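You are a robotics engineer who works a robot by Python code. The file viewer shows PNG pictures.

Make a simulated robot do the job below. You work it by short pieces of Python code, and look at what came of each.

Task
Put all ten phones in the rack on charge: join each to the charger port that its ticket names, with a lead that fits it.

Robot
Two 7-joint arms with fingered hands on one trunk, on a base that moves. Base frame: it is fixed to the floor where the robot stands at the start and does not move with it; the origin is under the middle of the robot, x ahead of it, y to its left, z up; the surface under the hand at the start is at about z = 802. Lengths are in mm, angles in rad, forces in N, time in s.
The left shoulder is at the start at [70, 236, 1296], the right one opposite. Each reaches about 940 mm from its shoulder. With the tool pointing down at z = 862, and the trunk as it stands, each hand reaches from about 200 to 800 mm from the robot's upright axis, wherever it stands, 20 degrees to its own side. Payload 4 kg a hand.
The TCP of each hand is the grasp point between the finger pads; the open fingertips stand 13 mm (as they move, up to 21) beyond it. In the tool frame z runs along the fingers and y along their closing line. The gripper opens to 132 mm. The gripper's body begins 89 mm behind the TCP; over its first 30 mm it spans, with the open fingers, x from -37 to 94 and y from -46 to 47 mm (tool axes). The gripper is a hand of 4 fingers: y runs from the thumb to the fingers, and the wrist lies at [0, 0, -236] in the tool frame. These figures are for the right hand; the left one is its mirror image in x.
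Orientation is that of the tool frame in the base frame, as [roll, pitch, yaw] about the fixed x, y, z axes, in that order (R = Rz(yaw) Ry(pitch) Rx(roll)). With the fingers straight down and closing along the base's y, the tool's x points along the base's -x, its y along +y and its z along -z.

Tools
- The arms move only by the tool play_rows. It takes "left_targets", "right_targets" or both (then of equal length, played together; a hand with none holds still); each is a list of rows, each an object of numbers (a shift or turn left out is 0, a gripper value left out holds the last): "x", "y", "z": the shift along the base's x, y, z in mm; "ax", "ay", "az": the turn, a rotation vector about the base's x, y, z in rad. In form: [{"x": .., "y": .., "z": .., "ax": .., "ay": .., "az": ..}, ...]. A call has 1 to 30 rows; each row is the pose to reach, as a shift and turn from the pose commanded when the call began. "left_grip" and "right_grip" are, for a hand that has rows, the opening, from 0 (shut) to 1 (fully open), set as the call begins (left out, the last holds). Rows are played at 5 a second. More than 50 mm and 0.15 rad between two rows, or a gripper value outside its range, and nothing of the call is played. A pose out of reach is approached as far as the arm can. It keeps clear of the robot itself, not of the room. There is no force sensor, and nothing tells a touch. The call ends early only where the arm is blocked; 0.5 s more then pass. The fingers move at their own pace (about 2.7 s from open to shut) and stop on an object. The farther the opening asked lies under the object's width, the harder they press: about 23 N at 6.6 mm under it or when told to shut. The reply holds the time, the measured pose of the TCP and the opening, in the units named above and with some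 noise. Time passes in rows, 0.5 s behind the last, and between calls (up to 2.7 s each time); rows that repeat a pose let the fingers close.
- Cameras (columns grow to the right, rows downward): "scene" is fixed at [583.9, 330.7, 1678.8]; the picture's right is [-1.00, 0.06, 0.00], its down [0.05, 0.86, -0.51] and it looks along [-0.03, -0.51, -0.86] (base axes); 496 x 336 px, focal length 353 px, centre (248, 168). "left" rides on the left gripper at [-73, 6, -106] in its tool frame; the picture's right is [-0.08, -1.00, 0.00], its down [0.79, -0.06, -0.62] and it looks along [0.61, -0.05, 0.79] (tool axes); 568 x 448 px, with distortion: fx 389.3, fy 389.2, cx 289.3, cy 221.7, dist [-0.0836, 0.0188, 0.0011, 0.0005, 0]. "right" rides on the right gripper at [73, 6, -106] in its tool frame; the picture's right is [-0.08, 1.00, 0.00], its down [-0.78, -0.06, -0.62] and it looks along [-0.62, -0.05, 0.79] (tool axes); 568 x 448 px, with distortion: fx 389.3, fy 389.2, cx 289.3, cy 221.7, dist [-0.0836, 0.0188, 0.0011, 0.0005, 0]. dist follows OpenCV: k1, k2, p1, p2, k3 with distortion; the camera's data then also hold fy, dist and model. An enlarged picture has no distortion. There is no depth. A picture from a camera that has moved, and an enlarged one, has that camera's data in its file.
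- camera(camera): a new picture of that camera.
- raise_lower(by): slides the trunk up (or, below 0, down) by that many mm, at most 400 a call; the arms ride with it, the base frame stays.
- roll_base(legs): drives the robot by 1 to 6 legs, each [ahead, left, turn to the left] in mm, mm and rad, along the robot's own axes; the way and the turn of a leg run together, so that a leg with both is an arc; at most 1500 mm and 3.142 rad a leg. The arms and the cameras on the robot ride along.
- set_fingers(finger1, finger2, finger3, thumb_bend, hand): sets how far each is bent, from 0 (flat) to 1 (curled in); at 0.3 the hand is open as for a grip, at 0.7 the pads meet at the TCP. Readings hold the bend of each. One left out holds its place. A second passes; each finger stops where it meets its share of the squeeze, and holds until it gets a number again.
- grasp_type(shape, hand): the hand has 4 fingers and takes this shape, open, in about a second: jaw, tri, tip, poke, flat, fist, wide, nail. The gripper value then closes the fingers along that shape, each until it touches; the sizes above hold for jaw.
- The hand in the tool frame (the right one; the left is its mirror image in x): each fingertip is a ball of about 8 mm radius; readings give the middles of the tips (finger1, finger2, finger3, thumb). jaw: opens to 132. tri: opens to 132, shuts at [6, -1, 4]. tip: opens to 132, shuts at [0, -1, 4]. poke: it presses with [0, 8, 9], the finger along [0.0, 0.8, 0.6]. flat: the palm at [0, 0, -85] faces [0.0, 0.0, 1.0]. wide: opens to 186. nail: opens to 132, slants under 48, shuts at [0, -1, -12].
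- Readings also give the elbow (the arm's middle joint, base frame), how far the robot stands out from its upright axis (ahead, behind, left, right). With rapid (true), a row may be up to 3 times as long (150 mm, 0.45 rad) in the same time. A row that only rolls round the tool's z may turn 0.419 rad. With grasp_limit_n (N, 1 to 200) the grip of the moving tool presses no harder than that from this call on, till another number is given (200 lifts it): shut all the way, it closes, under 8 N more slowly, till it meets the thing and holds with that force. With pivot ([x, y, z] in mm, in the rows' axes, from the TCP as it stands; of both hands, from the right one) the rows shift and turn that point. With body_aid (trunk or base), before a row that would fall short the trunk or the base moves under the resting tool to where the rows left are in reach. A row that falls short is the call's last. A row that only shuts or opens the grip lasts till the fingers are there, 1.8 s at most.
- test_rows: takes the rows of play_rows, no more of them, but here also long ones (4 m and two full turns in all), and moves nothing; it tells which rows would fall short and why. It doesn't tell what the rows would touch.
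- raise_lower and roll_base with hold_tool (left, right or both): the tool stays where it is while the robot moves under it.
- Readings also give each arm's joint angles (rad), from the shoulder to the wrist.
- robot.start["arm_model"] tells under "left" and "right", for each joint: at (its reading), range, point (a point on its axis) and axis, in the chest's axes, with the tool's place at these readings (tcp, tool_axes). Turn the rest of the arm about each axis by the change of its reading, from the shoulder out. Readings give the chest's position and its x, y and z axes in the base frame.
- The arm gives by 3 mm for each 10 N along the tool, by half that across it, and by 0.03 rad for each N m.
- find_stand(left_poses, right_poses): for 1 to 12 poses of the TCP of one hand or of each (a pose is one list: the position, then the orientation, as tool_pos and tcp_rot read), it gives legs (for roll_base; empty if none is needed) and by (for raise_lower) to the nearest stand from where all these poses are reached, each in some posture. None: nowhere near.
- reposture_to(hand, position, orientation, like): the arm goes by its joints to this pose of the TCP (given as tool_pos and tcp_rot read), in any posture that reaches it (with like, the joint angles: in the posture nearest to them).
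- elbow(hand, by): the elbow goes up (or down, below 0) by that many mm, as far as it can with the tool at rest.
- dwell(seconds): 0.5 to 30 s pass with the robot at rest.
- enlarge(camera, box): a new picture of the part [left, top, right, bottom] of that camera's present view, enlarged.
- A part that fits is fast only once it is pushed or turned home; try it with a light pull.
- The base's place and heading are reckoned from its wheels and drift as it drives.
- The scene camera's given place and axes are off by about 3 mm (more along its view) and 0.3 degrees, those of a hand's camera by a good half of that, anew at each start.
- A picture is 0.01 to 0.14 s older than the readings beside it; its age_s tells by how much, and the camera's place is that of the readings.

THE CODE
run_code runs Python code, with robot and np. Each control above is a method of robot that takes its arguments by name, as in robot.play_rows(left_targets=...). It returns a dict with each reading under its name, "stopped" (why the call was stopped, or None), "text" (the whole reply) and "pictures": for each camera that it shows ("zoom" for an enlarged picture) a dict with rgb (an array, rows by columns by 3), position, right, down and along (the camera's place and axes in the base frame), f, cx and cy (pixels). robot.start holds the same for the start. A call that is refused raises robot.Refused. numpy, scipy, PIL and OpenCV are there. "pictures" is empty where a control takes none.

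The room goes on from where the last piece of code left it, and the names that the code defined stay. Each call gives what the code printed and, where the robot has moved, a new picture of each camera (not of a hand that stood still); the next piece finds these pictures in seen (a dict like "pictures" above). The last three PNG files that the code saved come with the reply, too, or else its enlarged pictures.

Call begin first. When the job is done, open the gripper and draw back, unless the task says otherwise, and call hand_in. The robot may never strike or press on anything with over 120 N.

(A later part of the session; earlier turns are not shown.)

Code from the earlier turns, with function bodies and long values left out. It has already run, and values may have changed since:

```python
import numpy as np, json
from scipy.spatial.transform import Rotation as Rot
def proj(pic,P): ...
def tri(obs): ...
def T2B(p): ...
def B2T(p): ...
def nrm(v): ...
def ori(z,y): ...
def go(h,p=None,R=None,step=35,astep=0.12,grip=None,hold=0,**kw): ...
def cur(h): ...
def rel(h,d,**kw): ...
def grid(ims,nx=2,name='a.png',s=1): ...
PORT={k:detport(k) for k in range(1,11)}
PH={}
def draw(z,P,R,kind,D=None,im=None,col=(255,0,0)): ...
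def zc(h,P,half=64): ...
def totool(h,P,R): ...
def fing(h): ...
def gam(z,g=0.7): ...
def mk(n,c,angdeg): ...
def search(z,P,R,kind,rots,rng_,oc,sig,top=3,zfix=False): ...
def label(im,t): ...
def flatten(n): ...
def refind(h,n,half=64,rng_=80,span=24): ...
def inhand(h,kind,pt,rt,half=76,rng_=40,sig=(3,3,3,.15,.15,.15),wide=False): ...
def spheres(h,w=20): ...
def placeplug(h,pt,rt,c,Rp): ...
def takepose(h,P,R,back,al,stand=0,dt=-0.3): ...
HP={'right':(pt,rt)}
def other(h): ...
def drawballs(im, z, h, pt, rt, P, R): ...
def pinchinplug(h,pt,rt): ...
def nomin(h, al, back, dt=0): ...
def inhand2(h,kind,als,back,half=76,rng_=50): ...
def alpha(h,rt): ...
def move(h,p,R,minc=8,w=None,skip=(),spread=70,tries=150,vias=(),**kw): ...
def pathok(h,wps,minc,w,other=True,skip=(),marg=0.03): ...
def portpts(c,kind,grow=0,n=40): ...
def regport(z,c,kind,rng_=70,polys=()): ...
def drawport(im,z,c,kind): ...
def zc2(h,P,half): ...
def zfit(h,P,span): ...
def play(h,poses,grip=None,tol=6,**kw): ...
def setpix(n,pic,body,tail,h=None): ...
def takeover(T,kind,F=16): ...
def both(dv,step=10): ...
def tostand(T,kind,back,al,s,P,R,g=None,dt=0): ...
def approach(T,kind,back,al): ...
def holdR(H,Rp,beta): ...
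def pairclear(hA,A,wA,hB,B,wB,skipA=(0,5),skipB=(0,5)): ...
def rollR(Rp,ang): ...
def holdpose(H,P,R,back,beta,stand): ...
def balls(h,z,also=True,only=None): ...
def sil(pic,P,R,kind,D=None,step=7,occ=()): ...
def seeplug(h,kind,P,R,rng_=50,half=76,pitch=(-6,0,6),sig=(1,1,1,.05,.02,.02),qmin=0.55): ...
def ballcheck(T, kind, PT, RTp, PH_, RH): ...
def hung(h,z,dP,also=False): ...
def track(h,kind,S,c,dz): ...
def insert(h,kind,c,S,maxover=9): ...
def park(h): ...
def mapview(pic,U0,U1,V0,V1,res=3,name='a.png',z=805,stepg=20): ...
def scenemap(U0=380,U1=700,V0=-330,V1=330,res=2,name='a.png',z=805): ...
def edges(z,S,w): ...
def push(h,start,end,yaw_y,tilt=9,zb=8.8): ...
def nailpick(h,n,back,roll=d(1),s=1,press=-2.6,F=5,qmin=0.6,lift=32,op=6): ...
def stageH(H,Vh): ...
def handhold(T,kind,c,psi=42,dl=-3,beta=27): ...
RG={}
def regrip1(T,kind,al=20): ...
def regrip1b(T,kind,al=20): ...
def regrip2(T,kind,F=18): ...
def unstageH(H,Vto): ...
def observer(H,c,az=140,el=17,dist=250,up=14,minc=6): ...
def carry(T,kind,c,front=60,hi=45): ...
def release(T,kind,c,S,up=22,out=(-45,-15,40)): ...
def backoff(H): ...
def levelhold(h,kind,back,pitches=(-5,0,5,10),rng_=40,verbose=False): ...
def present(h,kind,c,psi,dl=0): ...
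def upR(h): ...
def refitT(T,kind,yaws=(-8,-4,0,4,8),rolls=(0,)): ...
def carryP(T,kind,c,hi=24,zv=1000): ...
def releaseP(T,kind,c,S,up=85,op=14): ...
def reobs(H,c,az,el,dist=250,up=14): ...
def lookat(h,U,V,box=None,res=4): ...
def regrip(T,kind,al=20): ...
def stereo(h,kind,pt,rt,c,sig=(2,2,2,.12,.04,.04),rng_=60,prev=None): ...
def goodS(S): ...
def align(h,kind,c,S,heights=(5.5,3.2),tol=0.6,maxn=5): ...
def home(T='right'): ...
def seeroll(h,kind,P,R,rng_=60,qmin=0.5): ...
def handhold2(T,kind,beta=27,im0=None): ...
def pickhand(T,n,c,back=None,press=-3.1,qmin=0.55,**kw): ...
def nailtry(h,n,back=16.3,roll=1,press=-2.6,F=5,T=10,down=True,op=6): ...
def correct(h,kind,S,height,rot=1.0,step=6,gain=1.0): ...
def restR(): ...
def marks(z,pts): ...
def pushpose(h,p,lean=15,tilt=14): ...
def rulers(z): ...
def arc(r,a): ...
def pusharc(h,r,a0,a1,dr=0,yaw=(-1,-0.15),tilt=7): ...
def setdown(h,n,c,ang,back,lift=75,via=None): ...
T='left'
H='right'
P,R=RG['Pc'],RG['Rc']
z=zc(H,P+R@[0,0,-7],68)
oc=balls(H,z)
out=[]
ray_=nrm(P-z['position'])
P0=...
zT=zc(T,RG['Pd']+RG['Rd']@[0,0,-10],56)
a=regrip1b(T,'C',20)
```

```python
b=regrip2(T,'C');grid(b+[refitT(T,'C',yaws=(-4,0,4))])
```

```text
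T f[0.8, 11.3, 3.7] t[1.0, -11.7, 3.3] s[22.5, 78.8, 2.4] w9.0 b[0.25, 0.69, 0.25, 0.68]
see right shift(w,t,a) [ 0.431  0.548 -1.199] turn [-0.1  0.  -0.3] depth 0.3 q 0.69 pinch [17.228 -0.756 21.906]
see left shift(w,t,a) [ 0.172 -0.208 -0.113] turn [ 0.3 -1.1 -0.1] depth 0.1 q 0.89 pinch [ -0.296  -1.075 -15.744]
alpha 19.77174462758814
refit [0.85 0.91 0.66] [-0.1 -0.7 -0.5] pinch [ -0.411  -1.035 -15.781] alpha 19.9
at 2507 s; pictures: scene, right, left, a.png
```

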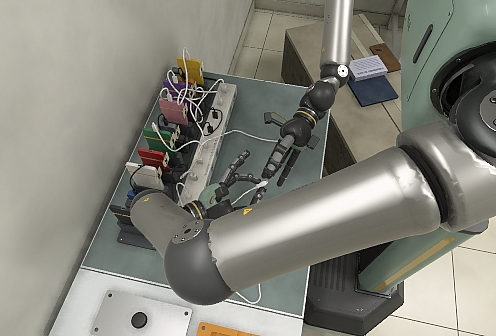

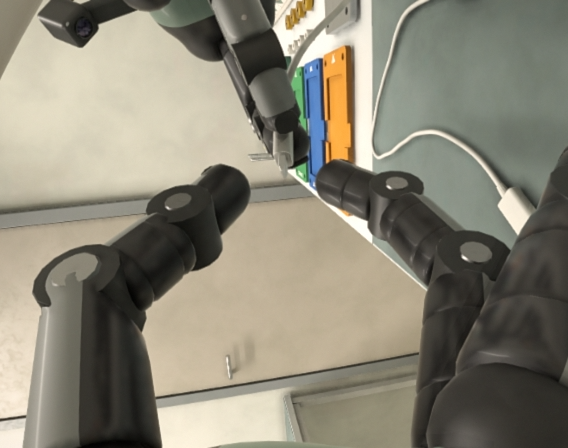

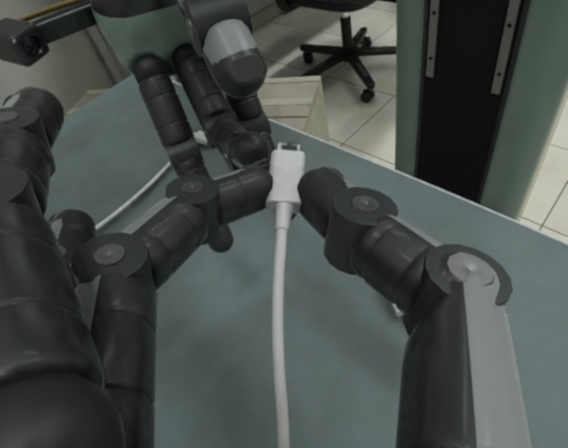

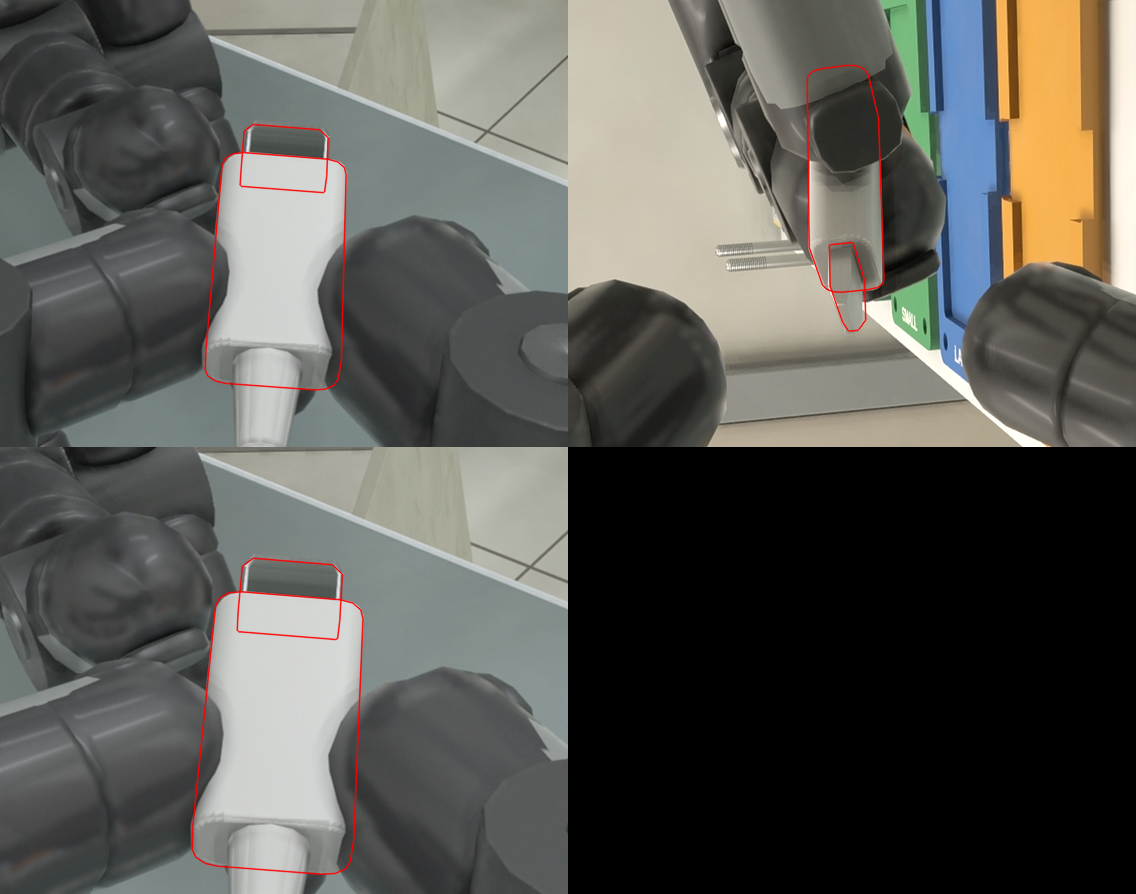

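```python
c=np.array(PH['red']);unstageH(H,c[1]);carryP(T,'C',c,zv=1010);observer(H,c,az=148,el=19);S=stereo(T,'C',*HP[T],c,rng_=50);grid(S['ims'])
```

```text
clear (np.float64(36.3), 'red', 1)
tip-port [ 6.389 -0.559  6.753] turn(U,V,Z) [-1.4  0.1  0.2] q 0.18 [0.88 0.26 0.65 0.47] [3.73, 3.73]
at 2528 s; pictures: scene, right, left, a.png
```

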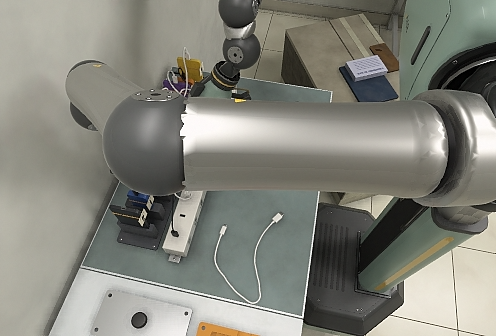

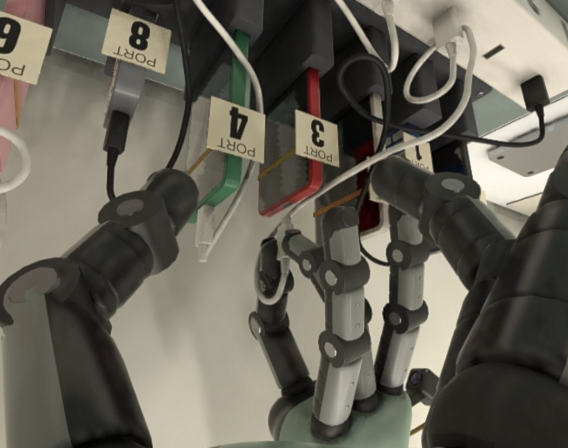

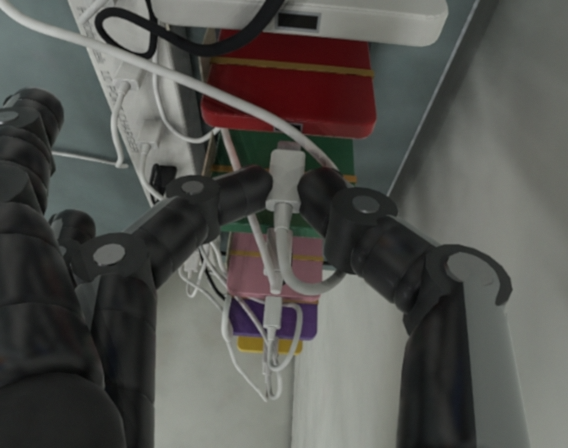

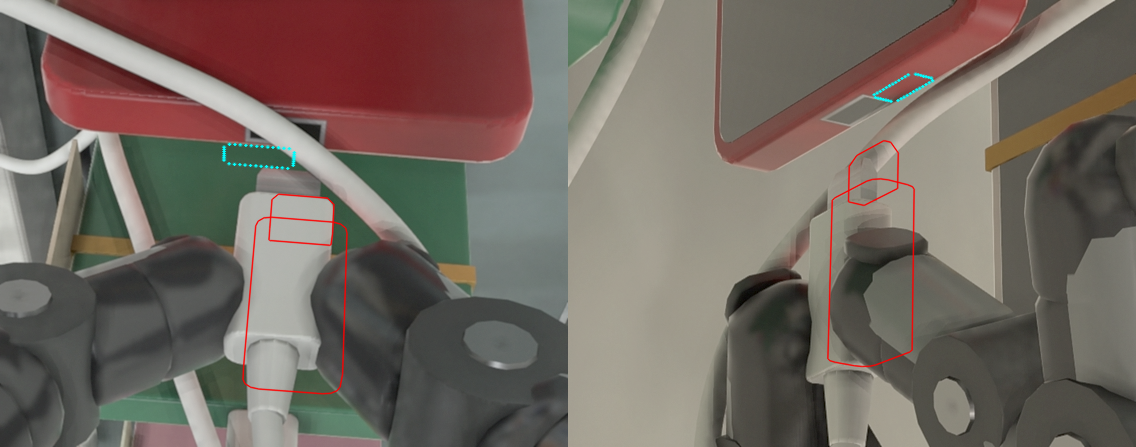

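```python
dls=[]
for z,d0,uv in zip(S['zs'],S['dls'],[(286,132),(290,109)]):
    c2=proj(z,T2B(c));sh=np.array(uv)-c2;dep=(T2B(c)-z['position'])@z['along']
    dls.append(d0-(np.array(z['right'])*sh[0]+np.array(z['down'])*sh[1])*dep/z['f'])
print(dls)
S=stereo(T,'C',*HP[T],c,rng_=30,prev=dls);grid(S['ims']);print(S['dls'])
from scipy.interpolate import interp1d
A_=np.array([(10,8),(100,40),(170,72),(230,102),(286,133),(340,178),(400,235),(440,275)]);B_=np.array([(555,0),(500,25),(440,55),(400,75),(350,108),(305,145),(265,185),(235,215),(205,255)])
Bd=interp1d(np.arange(len(B_)),B_,axis=0)(np.linspace(0,len(B_)-1,200))
for a in A_:
    r=[tri([(S['zs'][0],*a),(S['zs'][1],*b)]) for b in Bd];k=int(np.argmin([x[1][0] for x in r]));print(a,Bd[k].round(),(B2T(r[k][0])-c).round(1),r[k][1])
```

```text
[array([ 0.458,  1.12 , -1.909]), array([-0.493, -1.781, -2.853])]
tip-port [ 0.821 -0.213  7.736] turn(U,V,Z) [-1.   0.2  0.1] q 0.69 [0.88 0.39 0.65 0.87] [0.05, 0.05]
[array([ 0.581,  1.065, -1.871]), array([-0.61 , -1.63 , -3.048])]
[10  8] [544.   5.] [-36.5  13.7  -4.5] [0.05, 0.05]
[100  40] [466.  42.] [-25.   10.7  -3.2] [0.05, 0.05]
[170  72] [404.  73.] [-15.8   7.6  -1.5] [0.03, 0.03]
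[230 102] [355. 105.] [-7.7  5.3  0.7] [0.08, 0.08]
[286 133] [309. 141.] [0.1 3.3 3.7] [0.0, 0.0]
[340 178] [262. 188.] [7.8 0.6 8.5] [0.01, 0.01]
[400 235] [211. 247.] [16.2 -2.4 15. ] [0.05, 0.05]
[440 275] [205. 255.] [20.3 -3.2 17.5] [2.95, 2.95]
at 2528 s; pictures: a.png
```

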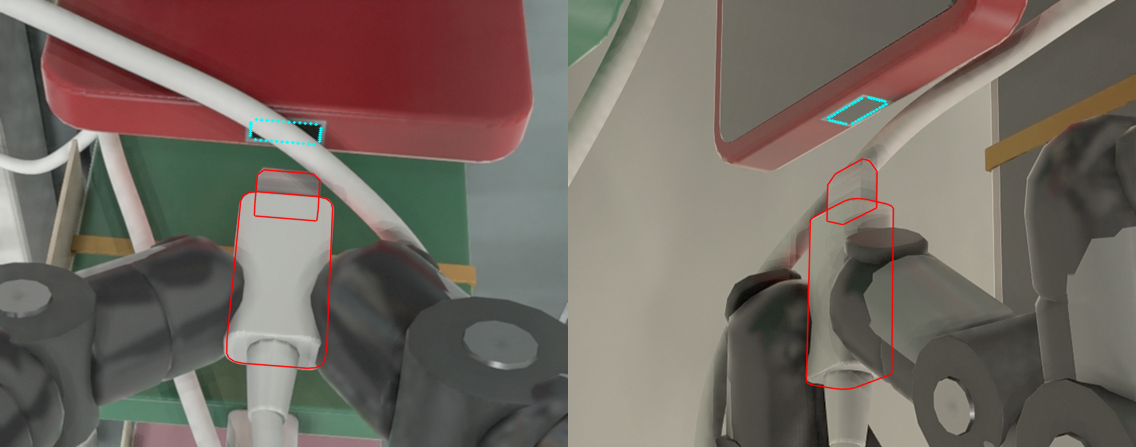

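```python
c0=cur(T).copy();tip0=S['tip'].copy()
def totip(t,**kw):go(T,c0+np.array(t,float)-tip0,**kw)
totip([0,15,7.7],step=5);totip([0,15,-7],step=5,hold=1)
i1=[gam(zfit(h_,T2B(c+[0,0,13]),56)) for h_ in (T,H)]
totip([0,11,-1],step=4);totip([0,9,2.6],step=3);totip([0,0,2.8],step=3,hold=2)
S2=stereo(T,'C',S['pt'],S['rt'],c,rng_=20,prev=S['dls']);grid(i1+S2['ims'])
```

```text
tip-port [-0.179  1.481  3.222] turn(U,V,Z) [-3.2  0.7 -0.1] q 0.72 [0.77 0.68 0.63 1.  ] [0.08, 0.08]
at 2534 s; pictures: scene, left, a.png
```

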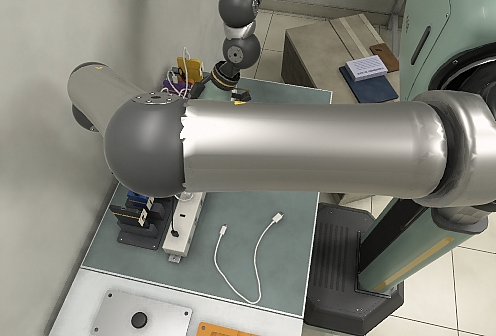

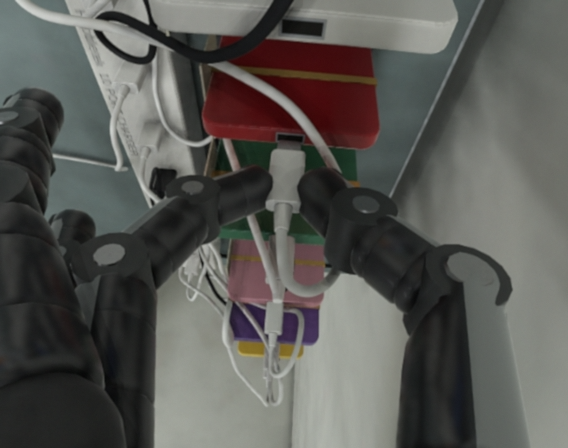

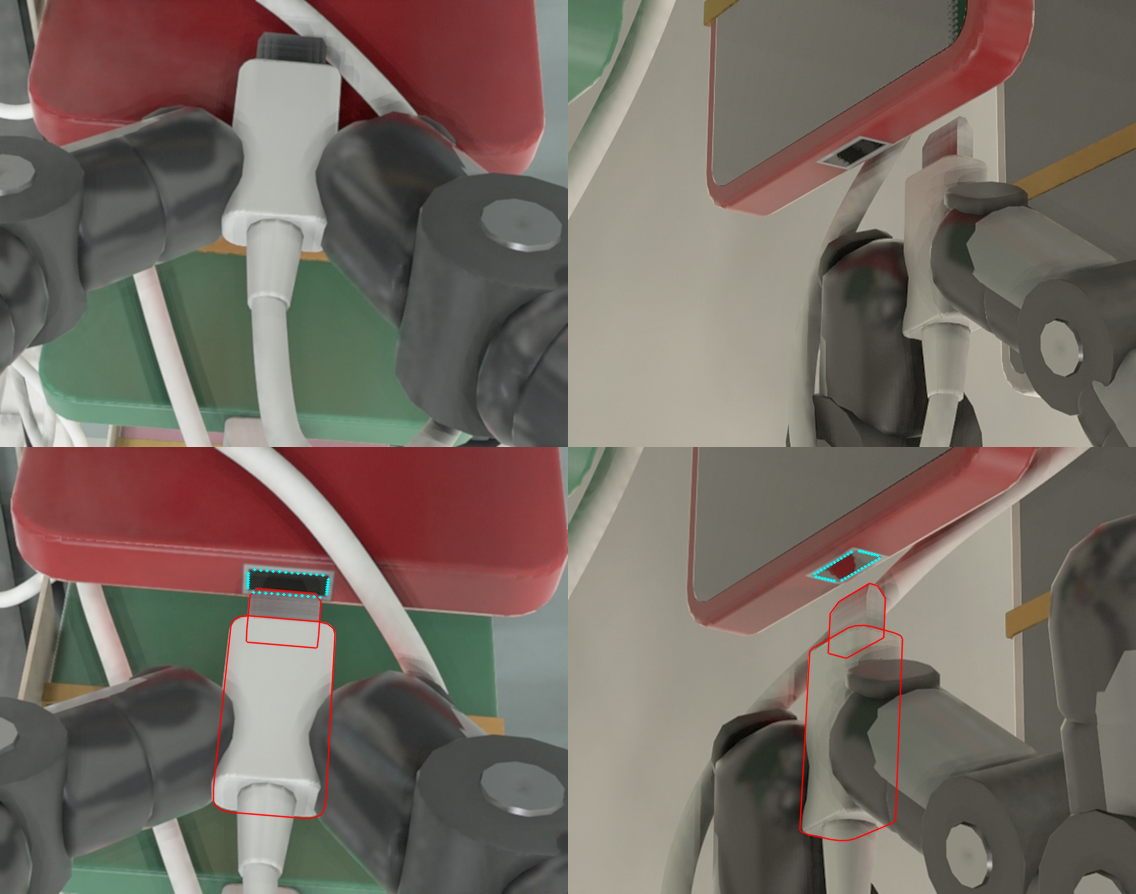

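```python
S=align(T,'C',c,S2,heights=(3.2,2.8));grid(S['ims'])
```

```text
tip-port [-0.36   0.467  3.167] turn(U,V,Z) [-0.3 -0.1 -0.1] q 0.69 [0.86 0.68 0.57 0.97] [0.1, 0.1]
tip-port [0.027 0.13  2.183] turn(U,V,Z) [ 0.1 -0.3  0. ] q 0.60 [0.86 0.68 0.52 0.97] [0.1, 0.1]
at 2535 s; pictures: scene, left, a.png
```

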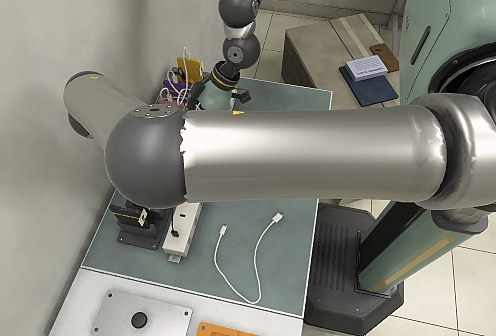

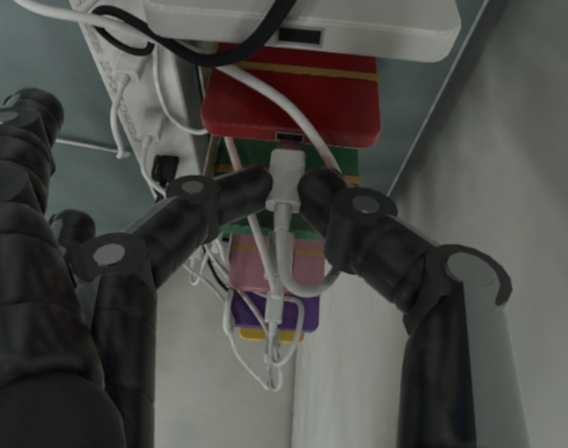

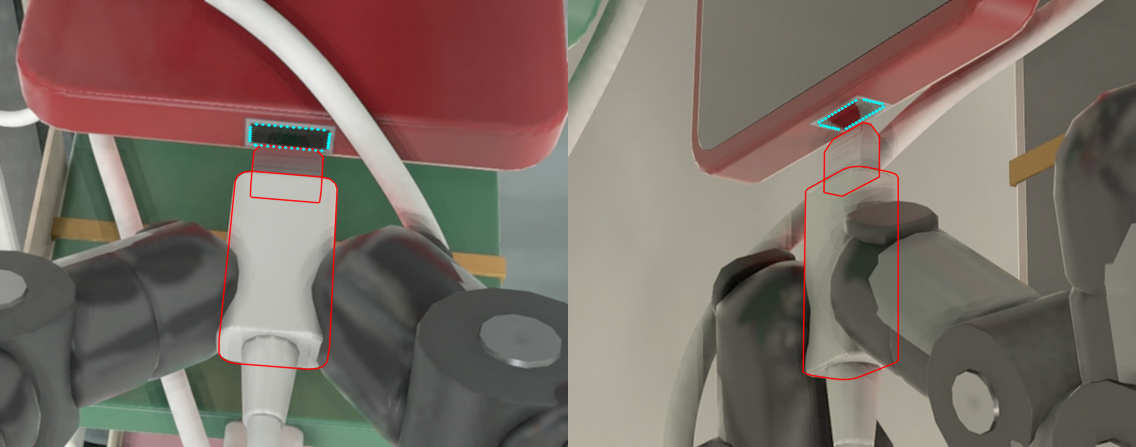

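```python
ims=insert(T,'C',c,S,maxover=8);grid(ims[-4:]+[gam(zfit(T,T2B(c+[0,0,10]),50))])
```

```text
gap [ 0.056 -0.174  6.409] tilt [0.3 1.1] q 0.73 give [-0.642 -1.521  0.349] 9.1
not entering?
gap [-0.044  0.216  5.625] tilt [0.2 1.9] q 0.72 give [0.546 0.315 1.649] 9.0
gap [-0.073  0.262  4.493] tilt [0.2 0.3] q 0.60 give [ 0.469 -0.961  3.749] 9.2
gap [-0.025  0.067  3.581] tilt [0.1 1. ] q 0.74 give [ 0.978 -0.925  4.749] 9.4
gap [-0.023  0.079  0.475] tilt [ 0.2 -0.9] q 0.72 give [ 0.858 -2.225  4.249] 9.4
gap [ 0.018 -0.064  0.372] tilt [-0.   0.6] q 0.57 give [0.782 0.131 4.949] 9.4
cmd gap -7.3 lat [0.    0.711]
at 2540 s; pictures: scene, left, a.png
```

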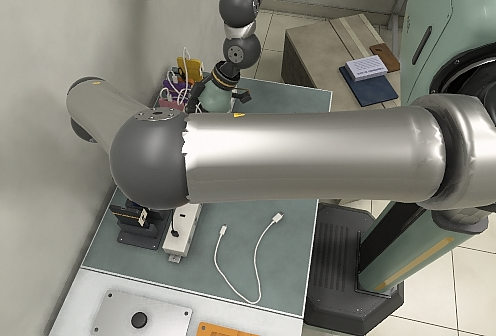

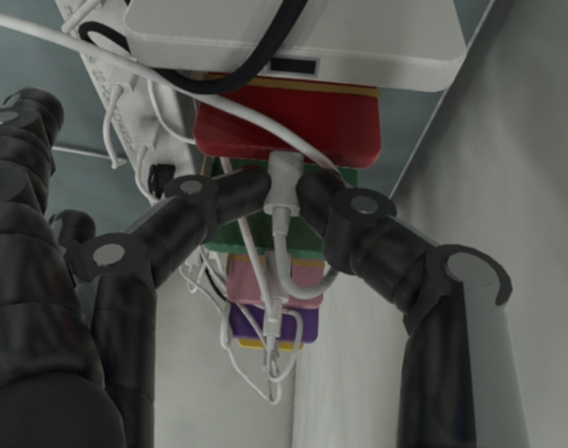

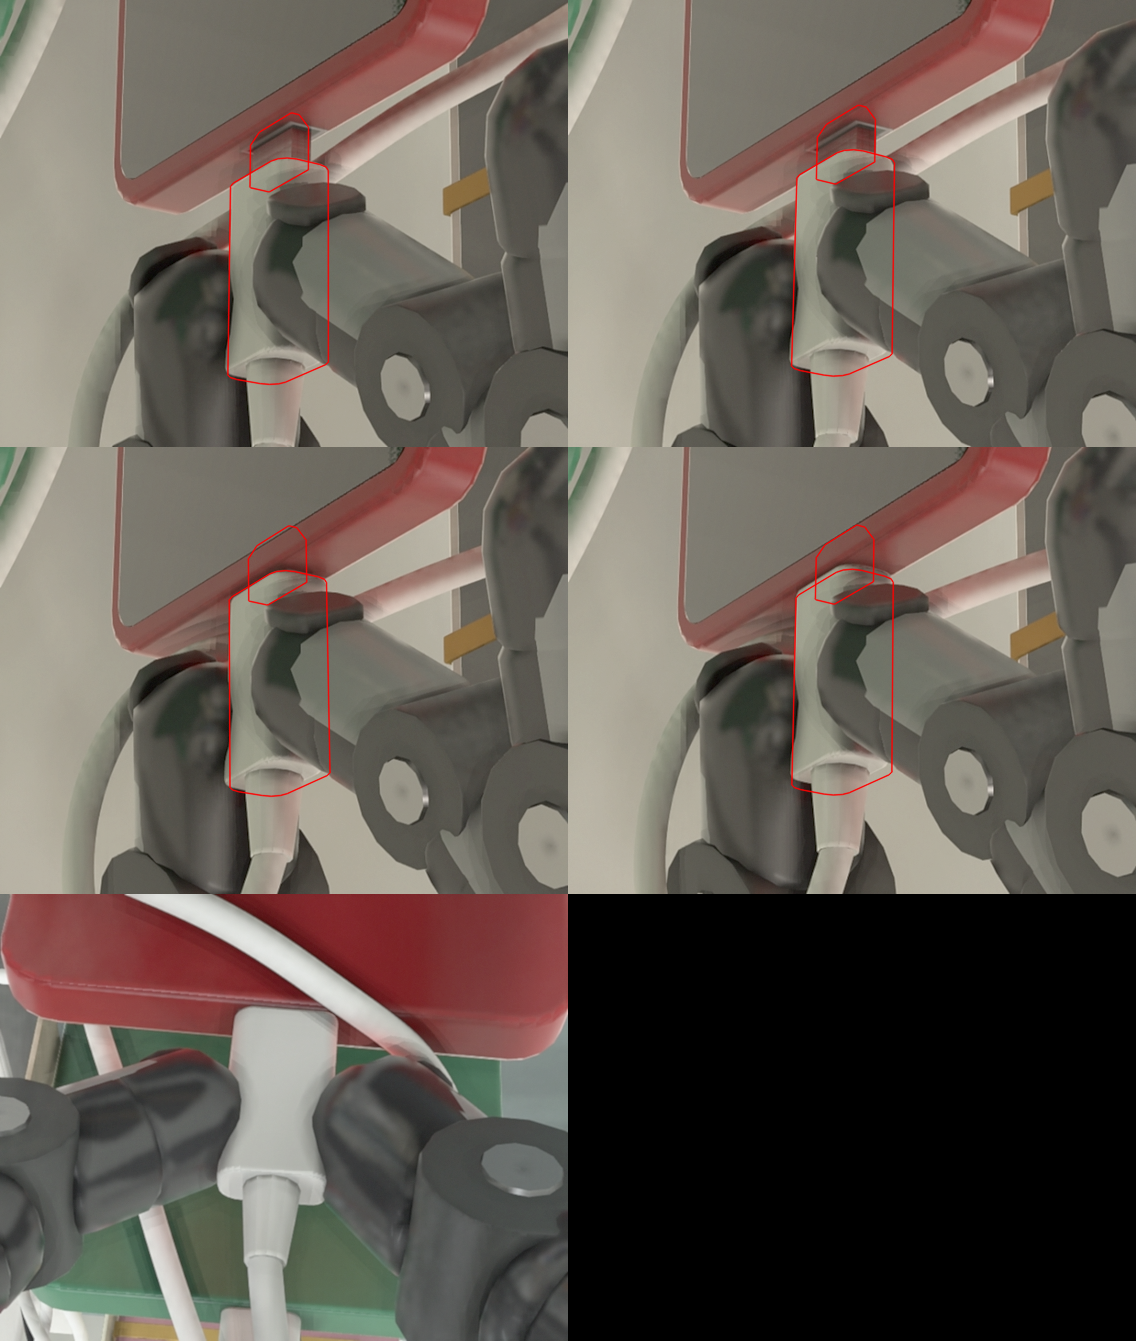

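```python
grid(releaseP(T,'C',c,S))
```

```text
at 2547 s; pictures: scene, left, a.png
```

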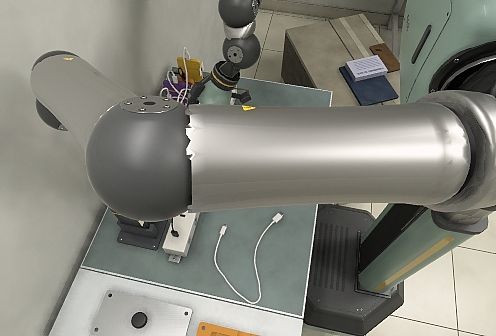

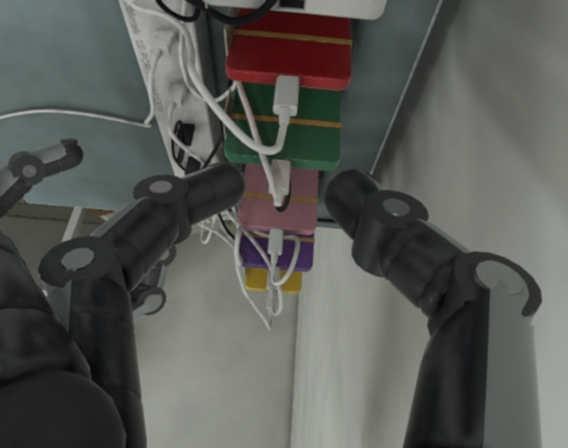

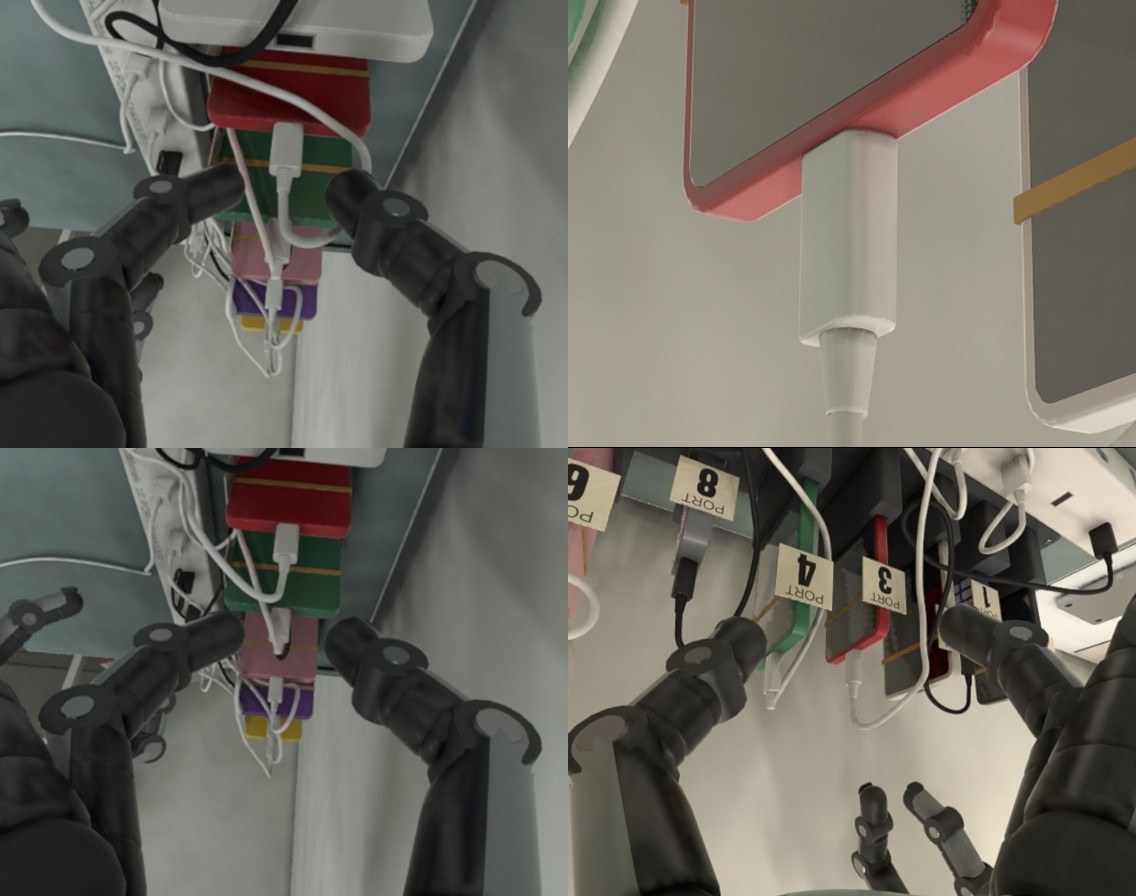

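```python
backoff(H);restR();rel('left',[0,0,35]);rel('left',[-170,0,0]);park('left')
out=scenemap(380,860,-200,340,res=2)
```

```text
at 2558 s; pictures: scene, right, left, a.png
```

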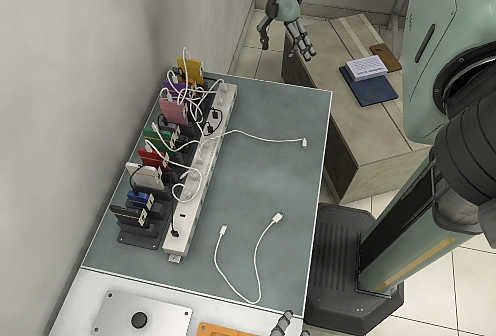

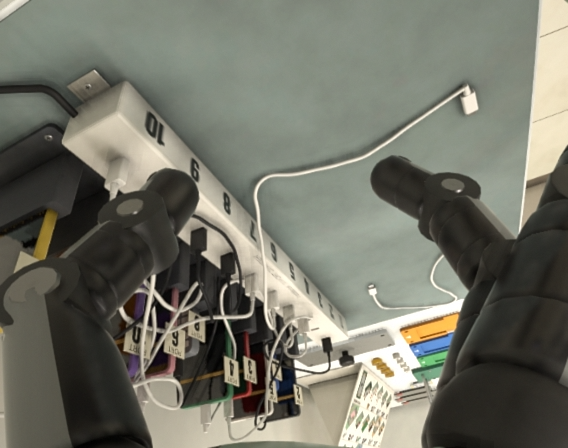

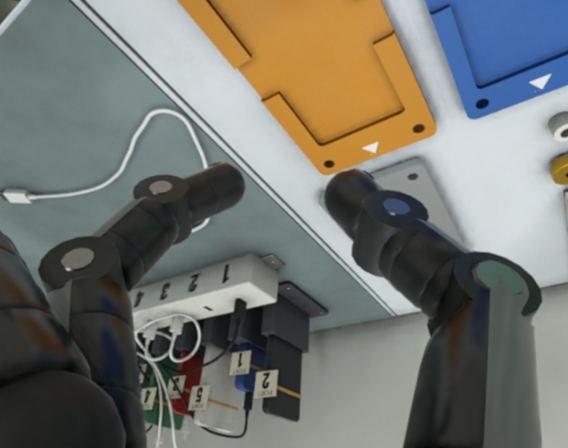

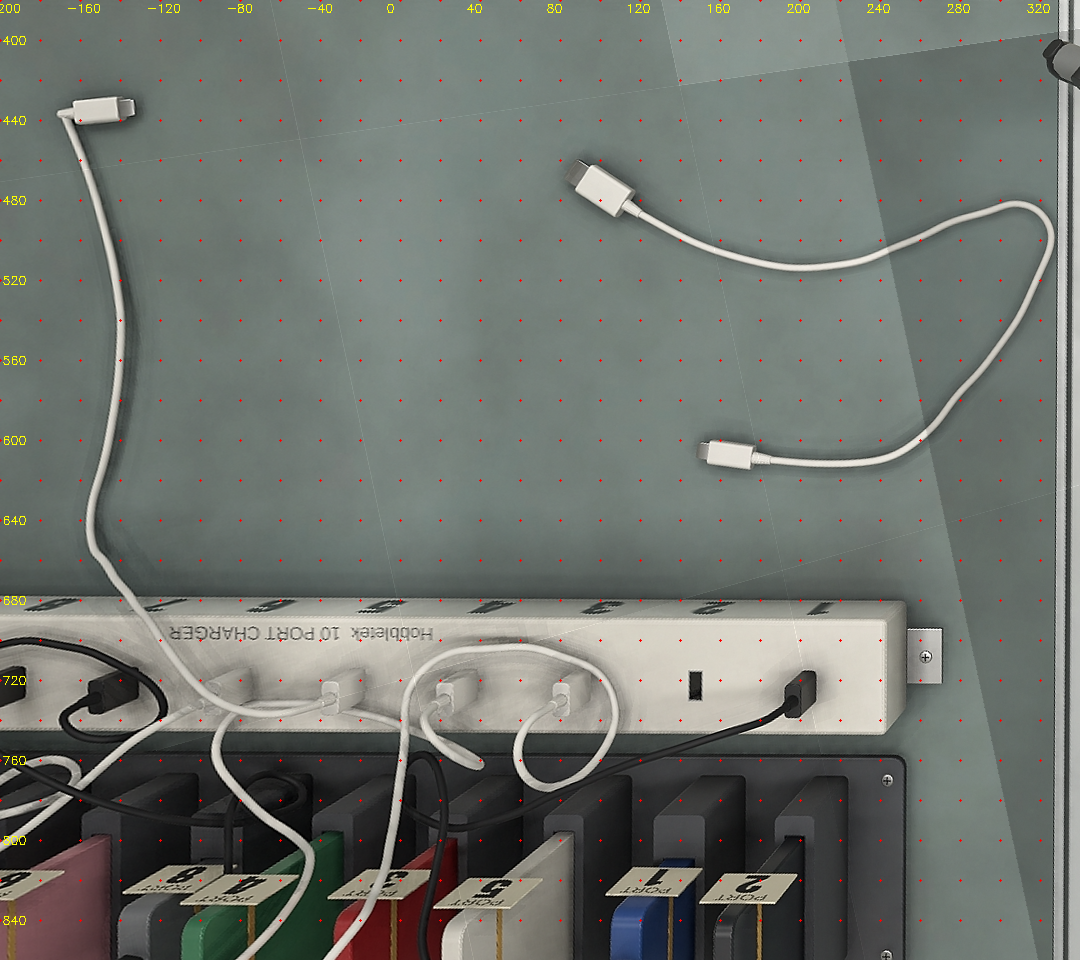

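```python
move('left',[560,282,1010],ori([0,-0.3,-1],[-1,-0.4,0]))
move('left',[480,200,900],ori([0,0,-1],[0,-1,0]),grip=22/132,w=30)
mk('10A',(475,102),234)
grid(pickhand(T,'10A',[520,75,945],press=-2.6))
```

```text
10A c=[474.807 103.376 805.815] ang=236.7 q 0.82
10A c=[474.829 103.166 805.879] ang=236.7 q 0.86
press [-0.243 -1.807  0.788]
f[0.0, 12.5, -11.6] t[0.1, -16.8, -12.8] s[23.0, 96.8, -7.3] w13.5 b[0.07, 0.73, 0.06, 0.55]
f[0.0, 12.5, -11.6] t[0.1, -16.8, -12.8] s[22.2, 91.2, -1.9] w12.8 b[0.12, 0.72, 0.12, 0.55]
level [-17.229  -0.836  -7.714] a [-0.999  0.016 -0.047] w [ 0.016  1.    -0.005] q [0.71 0.6  0.62]
[array([ 13.628,   4.614, -16.816]), array([-15.66 ,   5.985, -17.319])]
level [-17.075  -0.287  -7.219] a [-0.999  0.027 -0.047] w [0.026 0.999 0.04 ] q [0.69 0.58 0.58]
seeroll right shift [ 0.027 -0.849 -0.092] turn [-1.4 -0.3  5.3] q [0.48 0.44 0.62 0.48 0.46]
see right shift(w,t,a) [-0.622  0.54   0.15 ] turn [ 0.4 -0.2 -1.5] depth 0.5 q 0.82 pinch [ 0.147  0.32  -5.597]
f[0.0, 12.7, -11.3] t[0.6, -15.5, -13.3] s[22.2, 91.2, -1.9] w10.7 b[0.12, 0.72, 0.12, 0.56]
at 2585 s; pictures: scene, right, left, b.png, a.png
```

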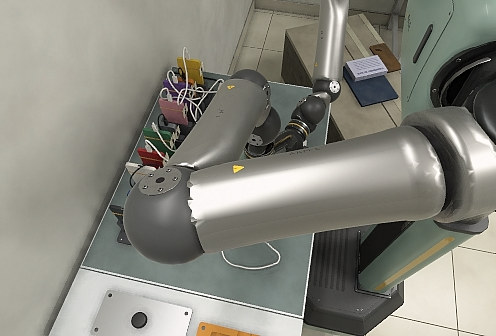

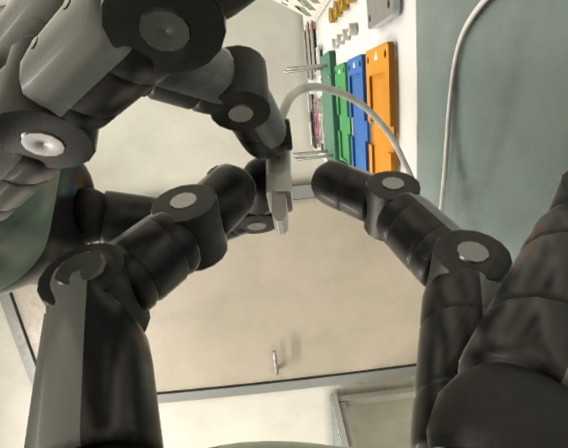

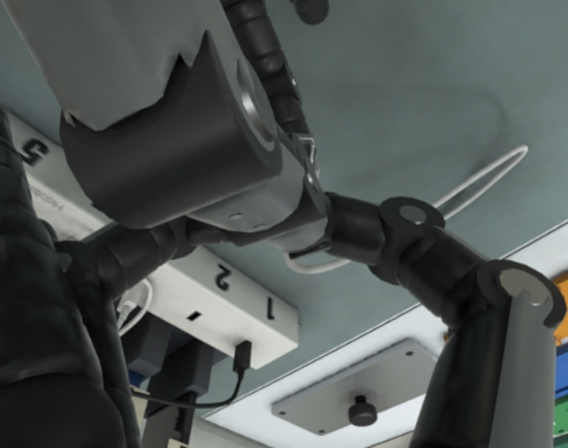

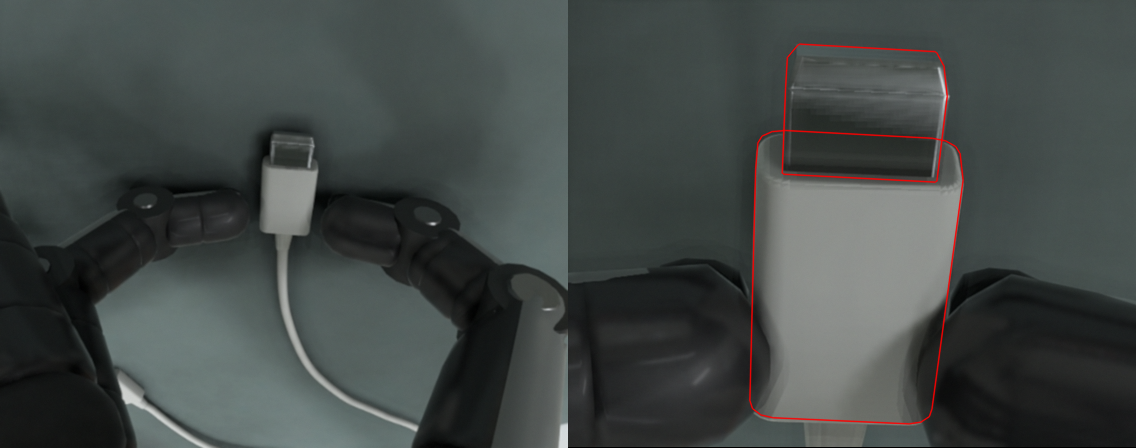

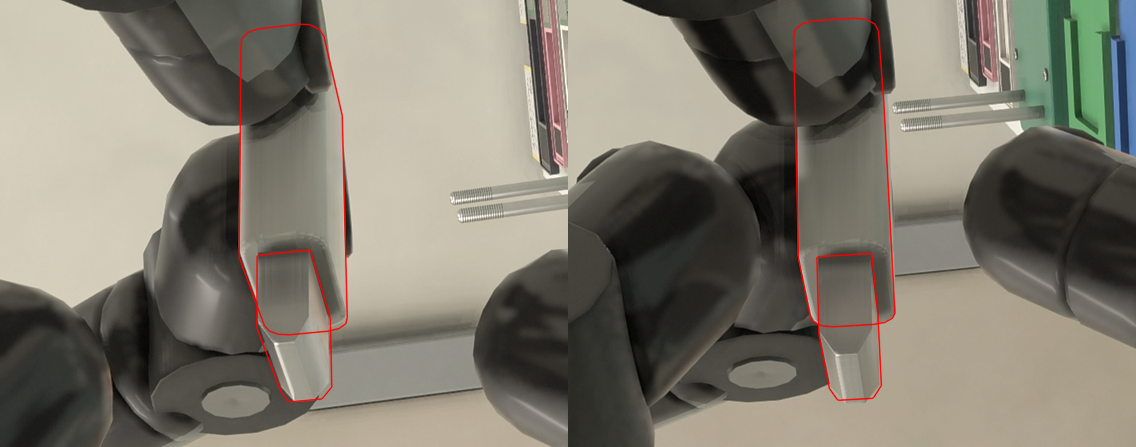

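```python
grid(regrip(T,'A',12))
```

```text
H f[-0.8, 9.6, 4.6] t[0.1, -11.0, 2.5] s[-23.0, 81.1, 2.2] w4.3 b[0.25, 0.7, 0.23, 0.69]
H sees 0.74 [-0.215 -1.746  0.022] [ 2.2 -0.   0. ]
T sees 0.79 [0.963 0.691 0.514] [-0.1  0.6 -0.1]
see left shift(w,t,a) [-0.722  0.046 -0.42 ] turn [-0.1  0.2 -0.1] depth -0.3 q 0.81 pinch [  0.167   0.409 -15.937]
ballcheck (score,along ray,t) [[1.33, 1.0, -0.86], [0.34, -2.8, 2.14]]
  off [-0.722  0.734 -1.115]
see left shift(w,t,a) [-0.058 -0.083  0.248] turn [-0.1  0.1 -0. ] depth 0.2 q 0.79 pinch [ -0.528   0.54  -16.609]
ballcheck (score,along ray,t) [[1.24, 1.0, -0.73], [0.33, -2.6, 2.13]]
  off [-0.038  0.592 -0.446]
T f[-0.6, 13.5, 4.9] t[-0.1, -15.0, 3.3] s[23.4, 81.5, 1.8] w11.1 b[0.17, 0.67, 0.22, 0.66]
see right shift(w,t,a) [ 0.676  1.072 -1.089] turn [-0.4 -0.  -0. ] depth 0.1 q 0.76 pinch [14.207  1.94  22.431]
see left shift(w,t,a) [ 0.1   -0.386 -0.366] turn [ 0.3 -1.  -0.1] depth -0.0 q 0.67 pinch [ -0.605   0.044 -15.712]
alpha 12.30443185248331
refit [0.64 0.65 0.65] [ 0.   0.  -0.2] pinch [ -0.611   0.048 -15.722] alpha 12.3
at 2610 s; pictures: scene, right, left, a.png
```

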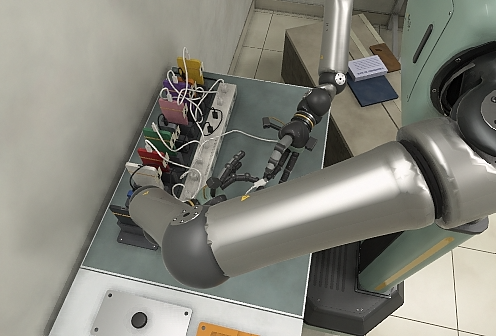

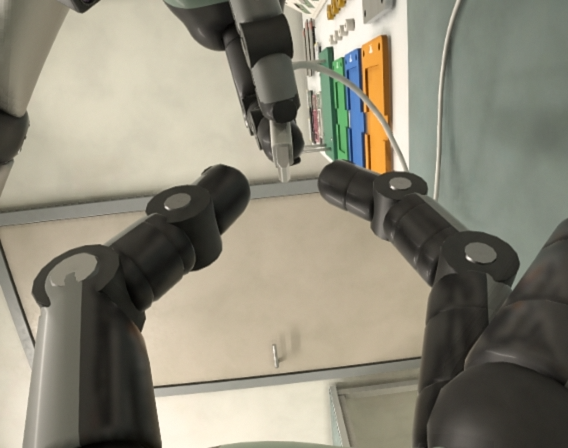

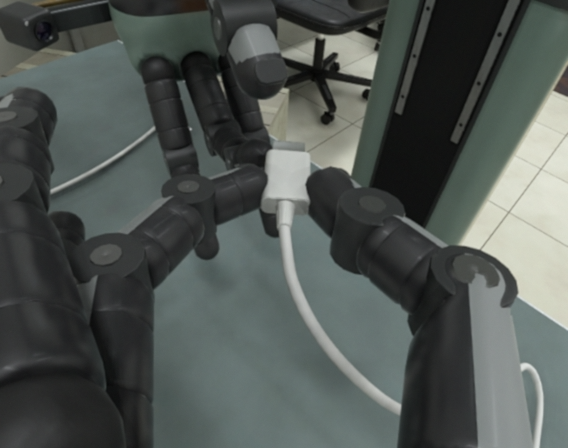

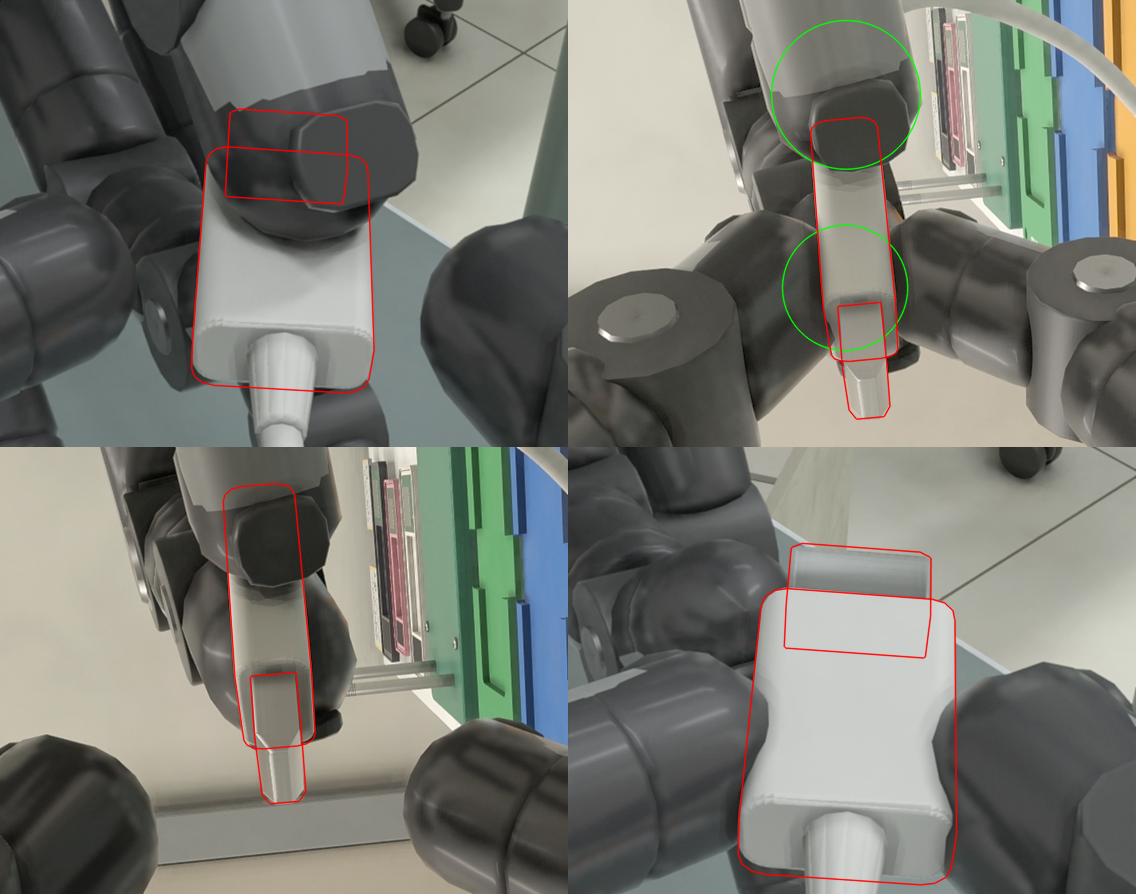

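```python
c=np.array(PORT[2]);unstageH(H,c[1]);carry(T,'A',c);observer(H,c,az=147,el=18);S=stereo(T,'A',*HP[T],c);grid(S['ims'])
```

```text
clear (np.float64(17.1), 't_black', 7)
tip-port [0.69  0.256 8.987] turn(U,V,Z) [-0.7  1.3  0.1] q 0.79 [0.6  0.92 0.84 1.  ] [0.05, 0.05]
at 2630 s; pictures: scene, right, left, a.png
```

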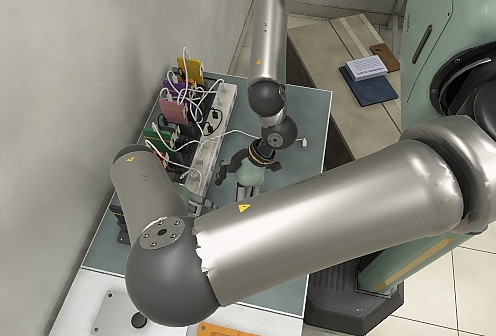

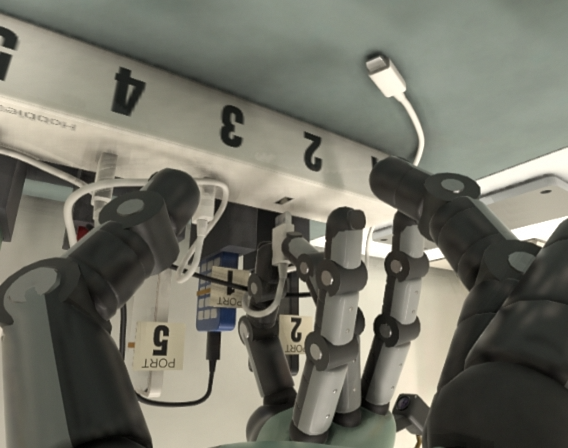

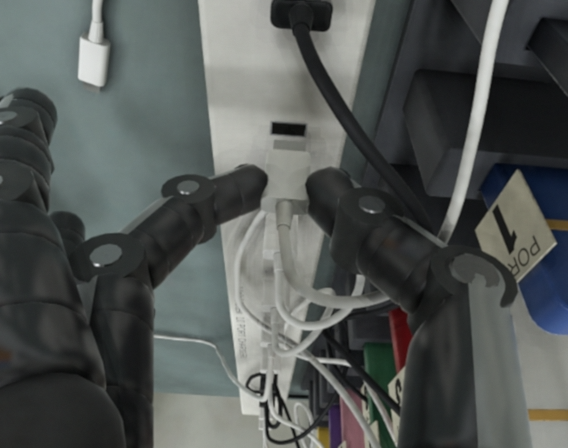

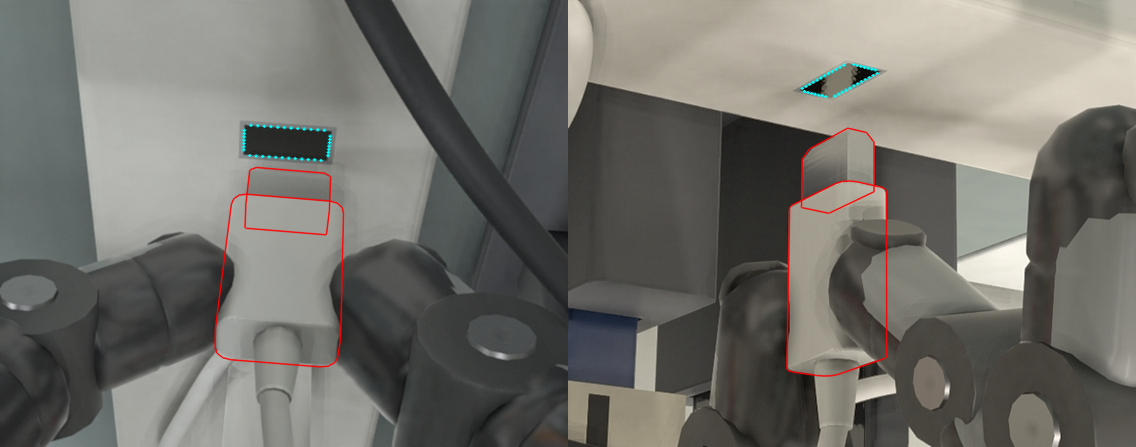

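```python
S=align(T,'A',c,S);ims=insert(T,'A',c,S);grid(ims[-4:])
```

```text
tip-port [ 0.409 -1.148  5.974] turn(U,V,Z) [ 0.1  1.  -0.2] q 0.77 [0.77 0.95 0.88 0.95] [0.02, 0.02]
tip-port [-0.155  0.337  3.564] turn(U,V,Z) [-0.6  1.5 -0.2] q 0.70 [0.87 0.5  0.81 0.84] [0.19, 0.19]
gap [-0.022  0.094  7.65 ] tilt [ 0.4 -0.7] q 0.89 give [ 1.889 -1.256  1.466] 11.1
gap [ 0.055 -0.19   6.664] tilt [0.2 0.7] q 0.80 give [ 1.576 -2.38   3.366] 11.2
gap [ 0.06  -0.169  5.353] tilt [0.2 0.5] q 0.76 give [ 1.836 -1.063  2.566] 11.6
gap [ 0.075 -0.236  4.438] tilt [0.3 1.3] q 0.79 give [ 1.434 -1.485  3.366] 12.1
gap [ 0.024 -0.054  1.424] tilt [0.3 0.4] q 0.85 give [ 0.898 -1.726  3.366] 12.2
gap [ 0.01  -0.034 -0.106] tilt [ 0.  -1.6] q 0.89 give [ 1.45  -1.47   3.066] 12.2
gap [ 0.055 -0.203 -0.273] tilt [-0.1  0. ] q 0.78 give [ 1.653 -1.476  4.366] 12.3
cmd gap -6.699999999999999 lat [ 0.    -0.053]
at 2638 s; pictures: scene, left, a.png
```

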